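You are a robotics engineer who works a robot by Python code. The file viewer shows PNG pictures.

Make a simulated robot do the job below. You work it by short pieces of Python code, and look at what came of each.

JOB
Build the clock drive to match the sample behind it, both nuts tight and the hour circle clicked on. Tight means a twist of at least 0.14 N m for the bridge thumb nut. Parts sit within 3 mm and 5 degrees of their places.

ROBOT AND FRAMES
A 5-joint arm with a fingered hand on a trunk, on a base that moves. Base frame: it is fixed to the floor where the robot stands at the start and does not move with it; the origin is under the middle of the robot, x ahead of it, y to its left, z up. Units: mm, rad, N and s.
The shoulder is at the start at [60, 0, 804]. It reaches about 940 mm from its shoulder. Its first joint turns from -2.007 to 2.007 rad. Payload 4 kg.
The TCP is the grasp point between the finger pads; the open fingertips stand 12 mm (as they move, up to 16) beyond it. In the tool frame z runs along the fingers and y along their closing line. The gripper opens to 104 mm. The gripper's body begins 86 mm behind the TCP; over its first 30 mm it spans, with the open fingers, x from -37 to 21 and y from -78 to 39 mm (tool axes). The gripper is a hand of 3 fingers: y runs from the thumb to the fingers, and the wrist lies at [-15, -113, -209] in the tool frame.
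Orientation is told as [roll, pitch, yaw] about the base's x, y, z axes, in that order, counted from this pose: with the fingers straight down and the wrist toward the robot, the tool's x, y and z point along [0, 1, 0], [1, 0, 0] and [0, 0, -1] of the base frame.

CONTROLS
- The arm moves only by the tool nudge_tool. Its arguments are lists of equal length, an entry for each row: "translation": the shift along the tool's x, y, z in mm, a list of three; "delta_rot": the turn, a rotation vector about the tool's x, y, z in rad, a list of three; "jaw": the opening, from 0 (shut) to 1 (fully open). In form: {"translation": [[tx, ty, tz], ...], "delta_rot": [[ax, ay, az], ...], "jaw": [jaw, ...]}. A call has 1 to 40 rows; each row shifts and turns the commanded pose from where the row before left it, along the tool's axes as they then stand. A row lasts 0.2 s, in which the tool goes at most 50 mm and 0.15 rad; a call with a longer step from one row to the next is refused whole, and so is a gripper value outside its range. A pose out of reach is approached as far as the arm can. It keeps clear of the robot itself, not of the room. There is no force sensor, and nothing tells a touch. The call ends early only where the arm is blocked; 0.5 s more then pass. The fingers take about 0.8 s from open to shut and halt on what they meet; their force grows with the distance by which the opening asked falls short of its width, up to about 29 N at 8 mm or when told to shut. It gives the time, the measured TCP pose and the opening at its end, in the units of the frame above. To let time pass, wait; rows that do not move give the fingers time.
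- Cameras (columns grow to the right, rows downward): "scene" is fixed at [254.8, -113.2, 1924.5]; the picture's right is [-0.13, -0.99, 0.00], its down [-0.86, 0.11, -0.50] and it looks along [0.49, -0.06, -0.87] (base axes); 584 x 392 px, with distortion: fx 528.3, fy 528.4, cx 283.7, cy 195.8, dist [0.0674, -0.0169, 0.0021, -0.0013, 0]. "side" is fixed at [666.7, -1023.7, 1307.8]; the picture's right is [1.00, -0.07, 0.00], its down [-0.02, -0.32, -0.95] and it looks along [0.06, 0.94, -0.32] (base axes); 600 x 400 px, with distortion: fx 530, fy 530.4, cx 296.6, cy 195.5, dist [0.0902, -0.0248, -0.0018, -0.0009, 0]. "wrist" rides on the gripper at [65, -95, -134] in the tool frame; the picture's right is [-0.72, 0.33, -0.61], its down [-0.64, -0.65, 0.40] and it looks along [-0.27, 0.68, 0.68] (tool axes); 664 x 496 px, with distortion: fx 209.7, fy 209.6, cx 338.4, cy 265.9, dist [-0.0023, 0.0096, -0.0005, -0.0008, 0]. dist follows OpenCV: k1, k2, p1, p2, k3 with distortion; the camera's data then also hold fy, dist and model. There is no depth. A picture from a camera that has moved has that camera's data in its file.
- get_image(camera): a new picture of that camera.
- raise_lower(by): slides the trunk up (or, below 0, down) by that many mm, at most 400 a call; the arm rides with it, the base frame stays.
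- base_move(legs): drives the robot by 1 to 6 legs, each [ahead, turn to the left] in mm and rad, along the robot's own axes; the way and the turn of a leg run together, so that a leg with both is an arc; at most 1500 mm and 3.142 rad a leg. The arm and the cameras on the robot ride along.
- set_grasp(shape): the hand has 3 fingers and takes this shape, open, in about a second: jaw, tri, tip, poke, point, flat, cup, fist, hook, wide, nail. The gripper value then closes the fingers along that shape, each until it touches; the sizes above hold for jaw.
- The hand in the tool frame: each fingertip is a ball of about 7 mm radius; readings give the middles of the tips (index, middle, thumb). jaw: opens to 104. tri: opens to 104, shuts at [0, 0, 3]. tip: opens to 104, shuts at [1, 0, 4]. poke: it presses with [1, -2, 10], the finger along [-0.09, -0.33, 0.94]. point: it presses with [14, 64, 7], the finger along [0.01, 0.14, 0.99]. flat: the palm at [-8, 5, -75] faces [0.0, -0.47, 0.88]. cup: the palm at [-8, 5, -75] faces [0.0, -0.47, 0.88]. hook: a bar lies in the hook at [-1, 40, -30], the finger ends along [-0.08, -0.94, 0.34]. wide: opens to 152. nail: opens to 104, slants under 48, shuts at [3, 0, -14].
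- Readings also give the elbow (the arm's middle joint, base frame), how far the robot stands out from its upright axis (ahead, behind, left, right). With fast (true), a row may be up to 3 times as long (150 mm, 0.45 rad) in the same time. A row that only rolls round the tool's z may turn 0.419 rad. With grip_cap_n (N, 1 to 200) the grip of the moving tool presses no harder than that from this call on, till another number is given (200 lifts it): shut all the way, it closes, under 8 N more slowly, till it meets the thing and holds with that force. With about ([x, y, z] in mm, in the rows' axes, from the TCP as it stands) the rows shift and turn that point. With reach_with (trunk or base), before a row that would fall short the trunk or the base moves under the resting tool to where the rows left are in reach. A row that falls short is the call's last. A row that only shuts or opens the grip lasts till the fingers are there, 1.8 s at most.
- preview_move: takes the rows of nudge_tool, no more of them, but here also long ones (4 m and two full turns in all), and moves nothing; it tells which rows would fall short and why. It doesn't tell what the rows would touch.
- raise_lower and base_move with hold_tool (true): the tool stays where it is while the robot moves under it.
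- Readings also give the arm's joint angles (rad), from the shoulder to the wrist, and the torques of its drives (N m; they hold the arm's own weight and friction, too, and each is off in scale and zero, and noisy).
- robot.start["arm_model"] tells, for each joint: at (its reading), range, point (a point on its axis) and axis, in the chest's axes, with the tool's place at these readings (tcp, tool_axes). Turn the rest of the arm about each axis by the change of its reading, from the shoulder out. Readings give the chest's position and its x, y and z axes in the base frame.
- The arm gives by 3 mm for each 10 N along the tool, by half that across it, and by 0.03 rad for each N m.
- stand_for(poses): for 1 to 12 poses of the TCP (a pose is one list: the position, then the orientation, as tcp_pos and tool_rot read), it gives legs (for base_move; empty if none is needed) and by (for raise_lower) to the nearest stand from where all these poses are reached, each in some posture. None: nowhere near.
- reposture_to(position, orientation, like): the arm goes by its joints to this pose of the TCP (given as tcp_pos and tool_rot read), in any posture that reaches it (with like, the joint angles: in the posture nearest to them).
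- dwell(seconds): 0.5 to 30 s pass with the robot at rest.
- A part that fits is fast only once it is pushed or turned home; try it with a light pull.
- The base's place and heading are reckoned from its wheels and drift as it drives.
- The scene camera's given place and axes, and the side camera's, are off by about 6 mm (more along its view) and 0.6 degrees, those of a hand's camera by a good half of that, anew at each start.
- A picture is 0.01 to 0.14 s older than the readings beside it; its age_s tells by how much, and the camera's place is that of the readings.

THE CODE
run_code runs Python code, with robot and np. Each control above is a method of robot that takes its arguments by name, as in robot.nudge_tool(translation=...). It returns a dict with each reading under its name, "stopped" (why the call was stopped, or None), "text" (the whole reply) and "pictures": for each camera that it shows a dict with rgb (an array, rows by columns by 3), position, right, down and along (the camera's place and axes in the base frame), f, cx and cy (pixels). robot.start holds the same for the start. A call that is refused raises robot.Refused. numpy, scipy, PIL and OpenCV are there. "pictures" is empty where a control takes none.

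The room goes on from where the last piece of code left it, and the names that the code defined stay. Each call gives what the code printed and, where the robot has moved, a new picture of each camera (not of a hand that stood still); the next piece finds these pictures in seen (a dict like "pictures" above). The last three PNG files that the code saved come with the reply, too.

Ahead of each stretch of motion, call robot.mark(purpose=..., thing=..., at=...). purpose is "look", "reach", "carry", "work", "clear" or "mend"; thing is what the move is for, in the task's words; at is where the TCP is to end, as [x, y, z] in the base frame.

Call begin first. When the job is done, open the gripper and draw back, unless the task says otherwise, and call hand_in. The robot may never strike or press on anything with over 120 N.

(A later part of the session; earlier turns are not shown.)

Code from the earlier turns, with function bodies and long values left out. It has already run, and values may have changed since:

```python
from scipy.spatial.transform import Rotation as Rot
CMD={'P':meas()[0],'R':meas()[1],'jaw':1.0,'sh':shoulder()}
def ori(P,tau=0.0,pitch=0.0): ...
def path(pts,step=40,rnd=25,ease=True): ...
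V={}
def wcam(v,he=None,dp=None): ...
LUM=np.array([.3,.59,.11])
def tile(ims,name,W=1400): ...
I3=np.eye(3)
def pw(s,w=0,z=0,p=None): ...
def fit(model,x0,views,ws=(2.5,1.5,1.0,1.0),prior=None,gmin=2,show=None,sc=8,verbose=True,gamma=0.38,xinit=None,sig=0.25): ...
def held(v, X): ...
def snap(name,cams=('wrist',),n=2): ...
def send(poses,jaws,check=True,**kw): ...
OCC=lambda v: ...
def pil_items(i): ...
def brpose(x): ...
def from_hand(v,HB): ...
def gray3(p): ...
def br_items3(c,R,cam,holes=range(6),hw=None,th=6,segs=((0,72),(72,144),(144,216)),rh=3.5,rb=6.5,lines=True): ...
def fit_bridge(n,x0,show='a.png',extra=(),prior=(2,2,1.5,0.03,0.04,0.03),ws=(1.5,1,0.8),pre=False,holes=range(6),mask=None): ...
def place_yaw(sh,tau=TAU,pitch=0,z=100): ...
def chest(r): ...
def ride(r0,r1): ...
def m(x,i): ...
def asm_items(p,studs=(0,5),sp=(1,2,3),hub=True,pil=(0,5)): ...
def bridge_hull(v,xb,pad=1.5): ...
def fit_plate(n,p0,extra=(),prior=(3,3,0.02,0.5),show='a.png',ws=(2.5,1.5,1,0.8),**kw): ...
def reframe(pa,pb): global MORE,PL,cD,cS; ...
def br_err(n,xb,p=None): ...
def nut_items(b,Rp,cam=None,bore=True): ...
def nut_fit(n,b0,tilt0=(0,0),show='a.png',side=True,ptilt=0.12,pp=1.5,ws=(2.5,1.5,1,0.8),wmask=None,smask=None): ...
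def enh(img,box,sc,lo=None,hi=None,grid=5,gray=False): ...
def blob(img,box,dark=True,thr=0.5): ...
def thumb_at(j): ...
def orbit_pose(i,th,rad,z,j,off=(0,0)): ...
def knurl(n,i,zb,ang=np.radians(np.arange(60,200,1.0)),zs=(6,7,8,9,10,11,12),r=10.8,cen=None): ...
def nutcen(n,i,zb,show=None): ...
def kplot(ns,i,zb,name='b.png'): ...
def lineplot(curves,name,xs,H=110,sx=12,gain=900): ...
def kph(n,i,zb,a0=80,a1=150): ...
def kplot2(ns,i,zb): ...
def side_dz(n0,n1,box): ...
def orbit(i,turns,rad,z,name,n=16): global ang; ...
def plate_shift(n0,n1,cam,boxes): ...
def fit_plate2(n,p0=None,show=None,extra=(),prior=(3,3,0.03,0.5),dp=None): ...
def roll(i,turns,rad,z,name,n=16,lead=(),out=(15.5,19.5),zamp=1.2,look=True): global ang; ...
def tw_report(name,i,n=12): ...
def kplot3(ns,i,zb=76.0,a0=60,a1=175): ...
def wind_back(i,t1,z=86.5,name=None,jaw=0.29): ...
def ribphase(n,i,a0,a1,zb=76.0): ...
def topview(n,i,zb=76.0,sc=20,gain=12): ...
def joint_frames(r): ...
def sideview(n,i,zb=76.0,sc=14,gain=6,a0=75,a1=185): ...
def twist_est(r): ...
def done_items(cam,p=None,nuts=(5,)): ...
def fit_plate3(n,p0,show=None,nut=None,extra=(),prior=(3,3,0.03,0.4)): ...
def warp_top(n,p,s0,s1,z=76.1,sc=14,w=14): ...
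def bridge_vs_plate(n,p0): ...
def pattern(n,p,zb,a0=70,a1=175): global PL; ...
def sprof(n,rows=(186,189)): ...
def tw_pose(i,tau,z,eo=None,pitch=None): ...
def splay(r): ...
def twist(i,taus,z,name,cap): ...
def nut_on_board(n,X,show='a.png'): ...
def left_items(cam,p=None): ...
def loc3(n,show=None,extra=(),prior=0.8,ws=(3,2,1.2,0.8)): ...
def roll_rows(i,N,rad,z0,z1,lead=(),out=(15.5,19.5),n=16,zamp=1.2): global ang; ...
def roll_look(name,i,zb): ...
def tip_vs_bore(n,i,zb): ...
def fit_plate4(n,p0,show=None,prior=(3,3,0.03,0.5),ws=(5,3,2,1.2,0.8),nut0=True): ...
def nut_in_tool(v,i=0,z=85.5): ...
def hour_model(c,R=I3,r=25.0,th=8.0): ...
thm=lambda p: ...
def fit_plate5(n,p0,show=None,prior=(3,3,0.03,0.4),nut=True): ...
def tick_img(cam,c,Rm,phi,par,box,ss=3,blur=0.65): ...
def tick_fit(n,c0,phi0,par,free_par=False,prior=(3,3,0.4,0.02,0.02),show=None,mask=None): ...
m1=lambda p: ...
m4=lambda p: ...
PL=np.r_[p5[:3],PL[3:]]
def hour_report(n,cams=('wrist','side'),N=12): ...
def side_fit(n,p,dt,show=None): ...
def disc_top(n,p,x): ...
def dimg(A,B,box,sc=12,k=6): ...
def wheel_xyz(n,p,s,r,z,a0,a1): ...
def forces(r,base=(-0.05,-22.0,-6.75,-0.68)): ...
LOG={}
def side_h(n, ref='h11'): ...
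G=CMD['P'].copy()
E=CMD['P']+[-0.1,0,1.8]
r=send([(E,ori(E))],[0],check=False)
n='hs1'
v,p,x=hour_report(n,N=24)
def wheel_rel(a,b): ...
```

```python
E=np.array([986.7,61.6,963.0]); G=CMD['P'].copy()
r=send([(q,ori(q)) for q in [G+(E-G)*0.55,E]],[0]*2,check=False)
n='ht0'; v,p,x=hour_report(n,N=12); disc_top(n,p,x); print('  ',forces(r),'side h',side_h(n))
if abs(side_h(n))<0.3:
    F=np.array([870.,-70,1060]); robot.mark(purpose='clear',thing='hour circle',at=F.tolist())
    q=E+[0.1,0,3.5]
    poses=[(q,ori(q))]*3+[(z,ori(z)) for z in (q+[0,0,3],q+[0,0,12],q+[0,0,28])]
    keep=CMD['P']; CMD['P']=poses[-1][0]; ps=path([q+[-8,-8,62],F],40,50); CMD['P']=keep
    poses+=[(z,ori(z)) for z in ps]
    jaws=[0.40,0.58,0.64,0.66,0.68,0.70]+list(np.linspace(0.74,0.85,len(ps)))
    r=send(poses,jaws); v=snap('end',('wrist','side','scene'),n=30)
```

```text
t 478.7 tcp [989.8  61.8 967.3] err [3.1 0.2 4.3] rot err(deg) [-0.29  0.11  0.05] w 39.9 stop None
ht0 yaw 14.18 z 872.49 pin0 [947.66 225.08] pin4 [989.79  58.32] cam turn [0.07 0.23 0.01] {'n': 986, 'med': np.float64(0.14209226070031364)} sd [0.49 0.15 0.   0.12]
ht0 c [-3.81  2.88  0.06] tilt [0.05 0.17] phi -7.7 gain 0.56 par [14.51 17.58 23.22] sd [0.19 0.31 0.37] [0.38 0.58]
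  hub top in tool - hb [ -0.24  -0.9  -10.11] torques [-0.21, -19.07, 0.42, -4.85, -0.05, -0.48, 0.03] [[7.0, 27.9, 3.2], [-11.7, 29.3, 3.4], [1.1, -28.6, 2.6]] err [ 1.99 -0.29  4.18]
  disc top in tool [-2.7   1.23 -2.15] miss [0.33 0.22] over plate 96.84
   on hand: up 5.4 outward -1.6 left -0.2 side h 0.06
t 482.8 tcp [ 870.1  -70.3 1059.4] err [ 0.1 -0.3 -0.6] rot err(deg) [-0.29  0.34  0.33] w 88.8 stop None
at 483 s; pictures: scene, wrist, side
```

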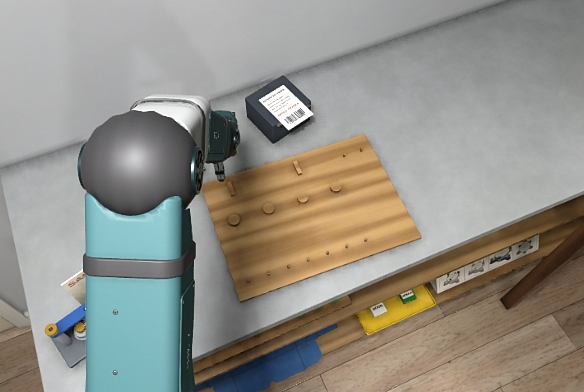

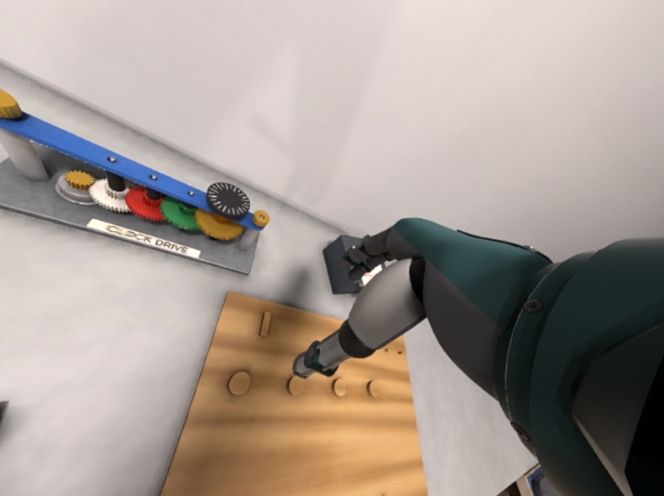

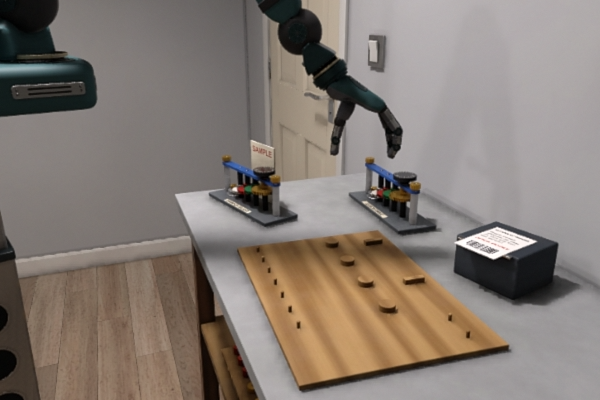

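```python
v=V['end']; cam=wcam(v); mk=lambda x:np.r_[x[:4],PL[4:]]
def model(x,i):
    p=mk(x); c=pw(108,0.0,76.3,p); R=Rot.from_euler('z',p[2]).as_matrix(); D=pw(172,0,x[4],p)
    it=[(D,I3,x[6],-x[5],0,'topfar+botnear+sides',None),(pw(216,0,76,p),I3,10.8,4,14,'top',None),(pw(216,0,76,p),I3,3.3,4,14,'top',LUM)]
    it+=[m for m in br_items3(c,R,cam,holes=(1,2,3),th=6.1,rh=3.55,segs=((30,100),(100,140))) if m[5]!='botnear+top']
    return it
x,sd=fit(model,np.r_[p[:4],96.5,8.5,25],[(cam,gray3(v['wrist']),None)],ws=(4,2.5,1.5,1.0),prior=[5,5,0.02,3,3,0.4,0.2],gmin=1.2,show='a.png',sc=5)
pe=mk(x); print('side h',side_h('end'),'pin0',pw(0,0,0,pe)[:2],'pin5',pw(216,0,0,pe)[:2],'yaw',np.degrees(pe[2]),'middle moved',np.linalg.norm(pw(108,0,0,pe)[:2]-np.array([988.1,118.7])))
tile([enh(v['side']['avg'],(204,136,304,232),7,grid=0),enh(v['side']['avg'],(344,144,444,240),7,grid=0)],'b.png',W=1450)
tile([enh(v['wrist']['avg'],(0,80,290,290),5,grid=0)],'c.png',W=1450)
```

```text
fit [947.174, 224.172, 0.249, 872.802, 96.164, 8.6, 24.877] sd [0.227, 0.091, 0.001, 0.275, 0.174, 0.285, 0.084] n 637 med 0.1
side h -0.19 pin0 [947.17 224.17] pin5 [1000.38   14.83] yaw 14.260701185896675 middle moved 14.344589893199513
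at 483 s; pictures: a.png, b.png, c.png
```

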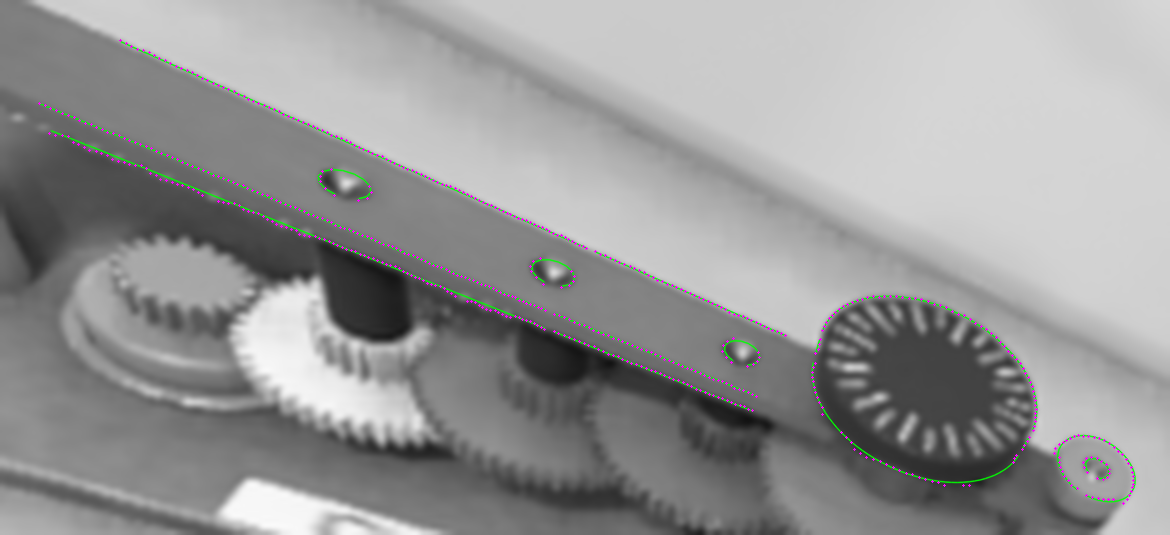

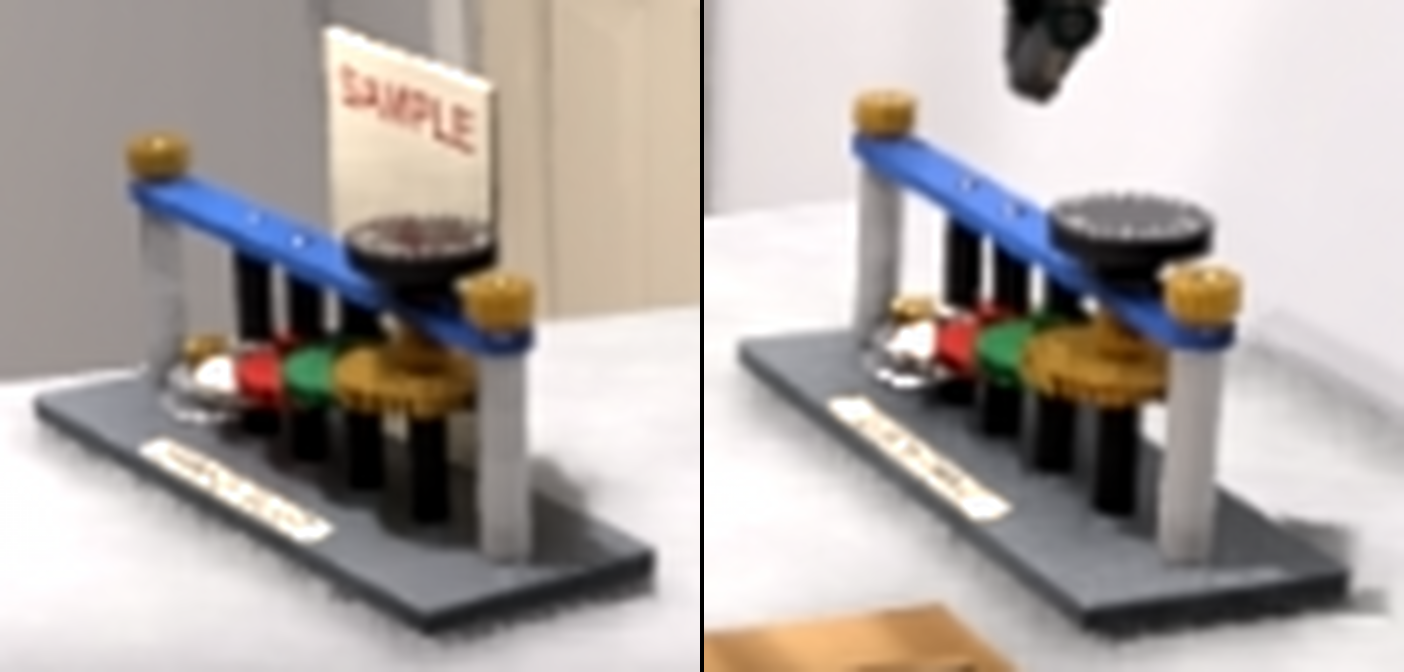

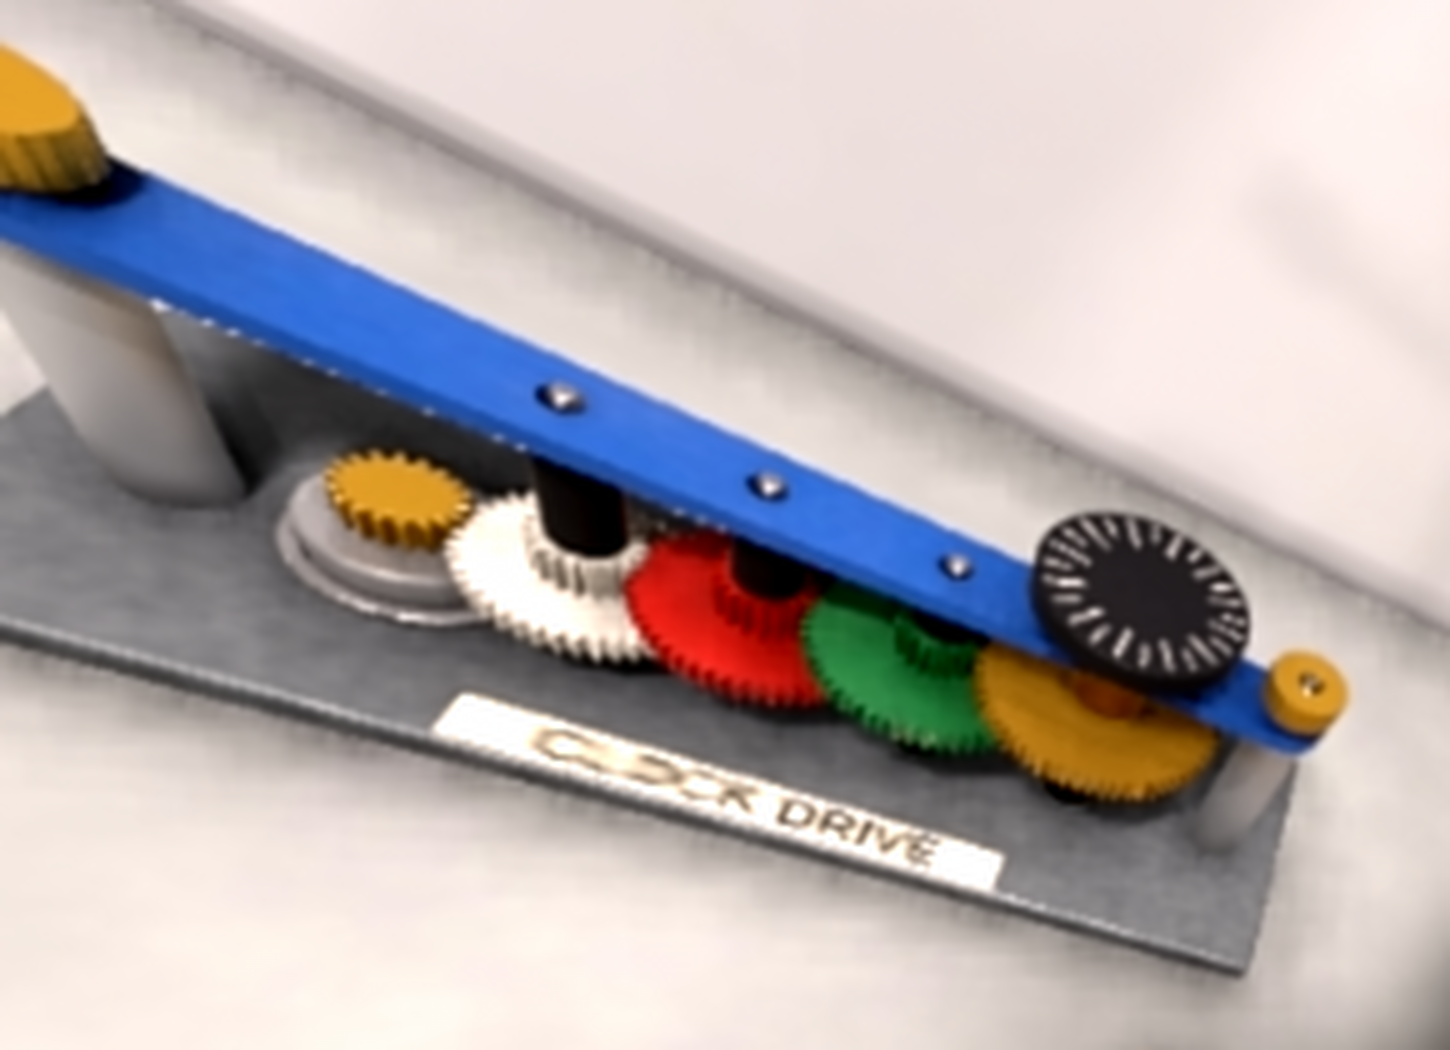

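Request:
hand_in()

```text
Handed in.
```

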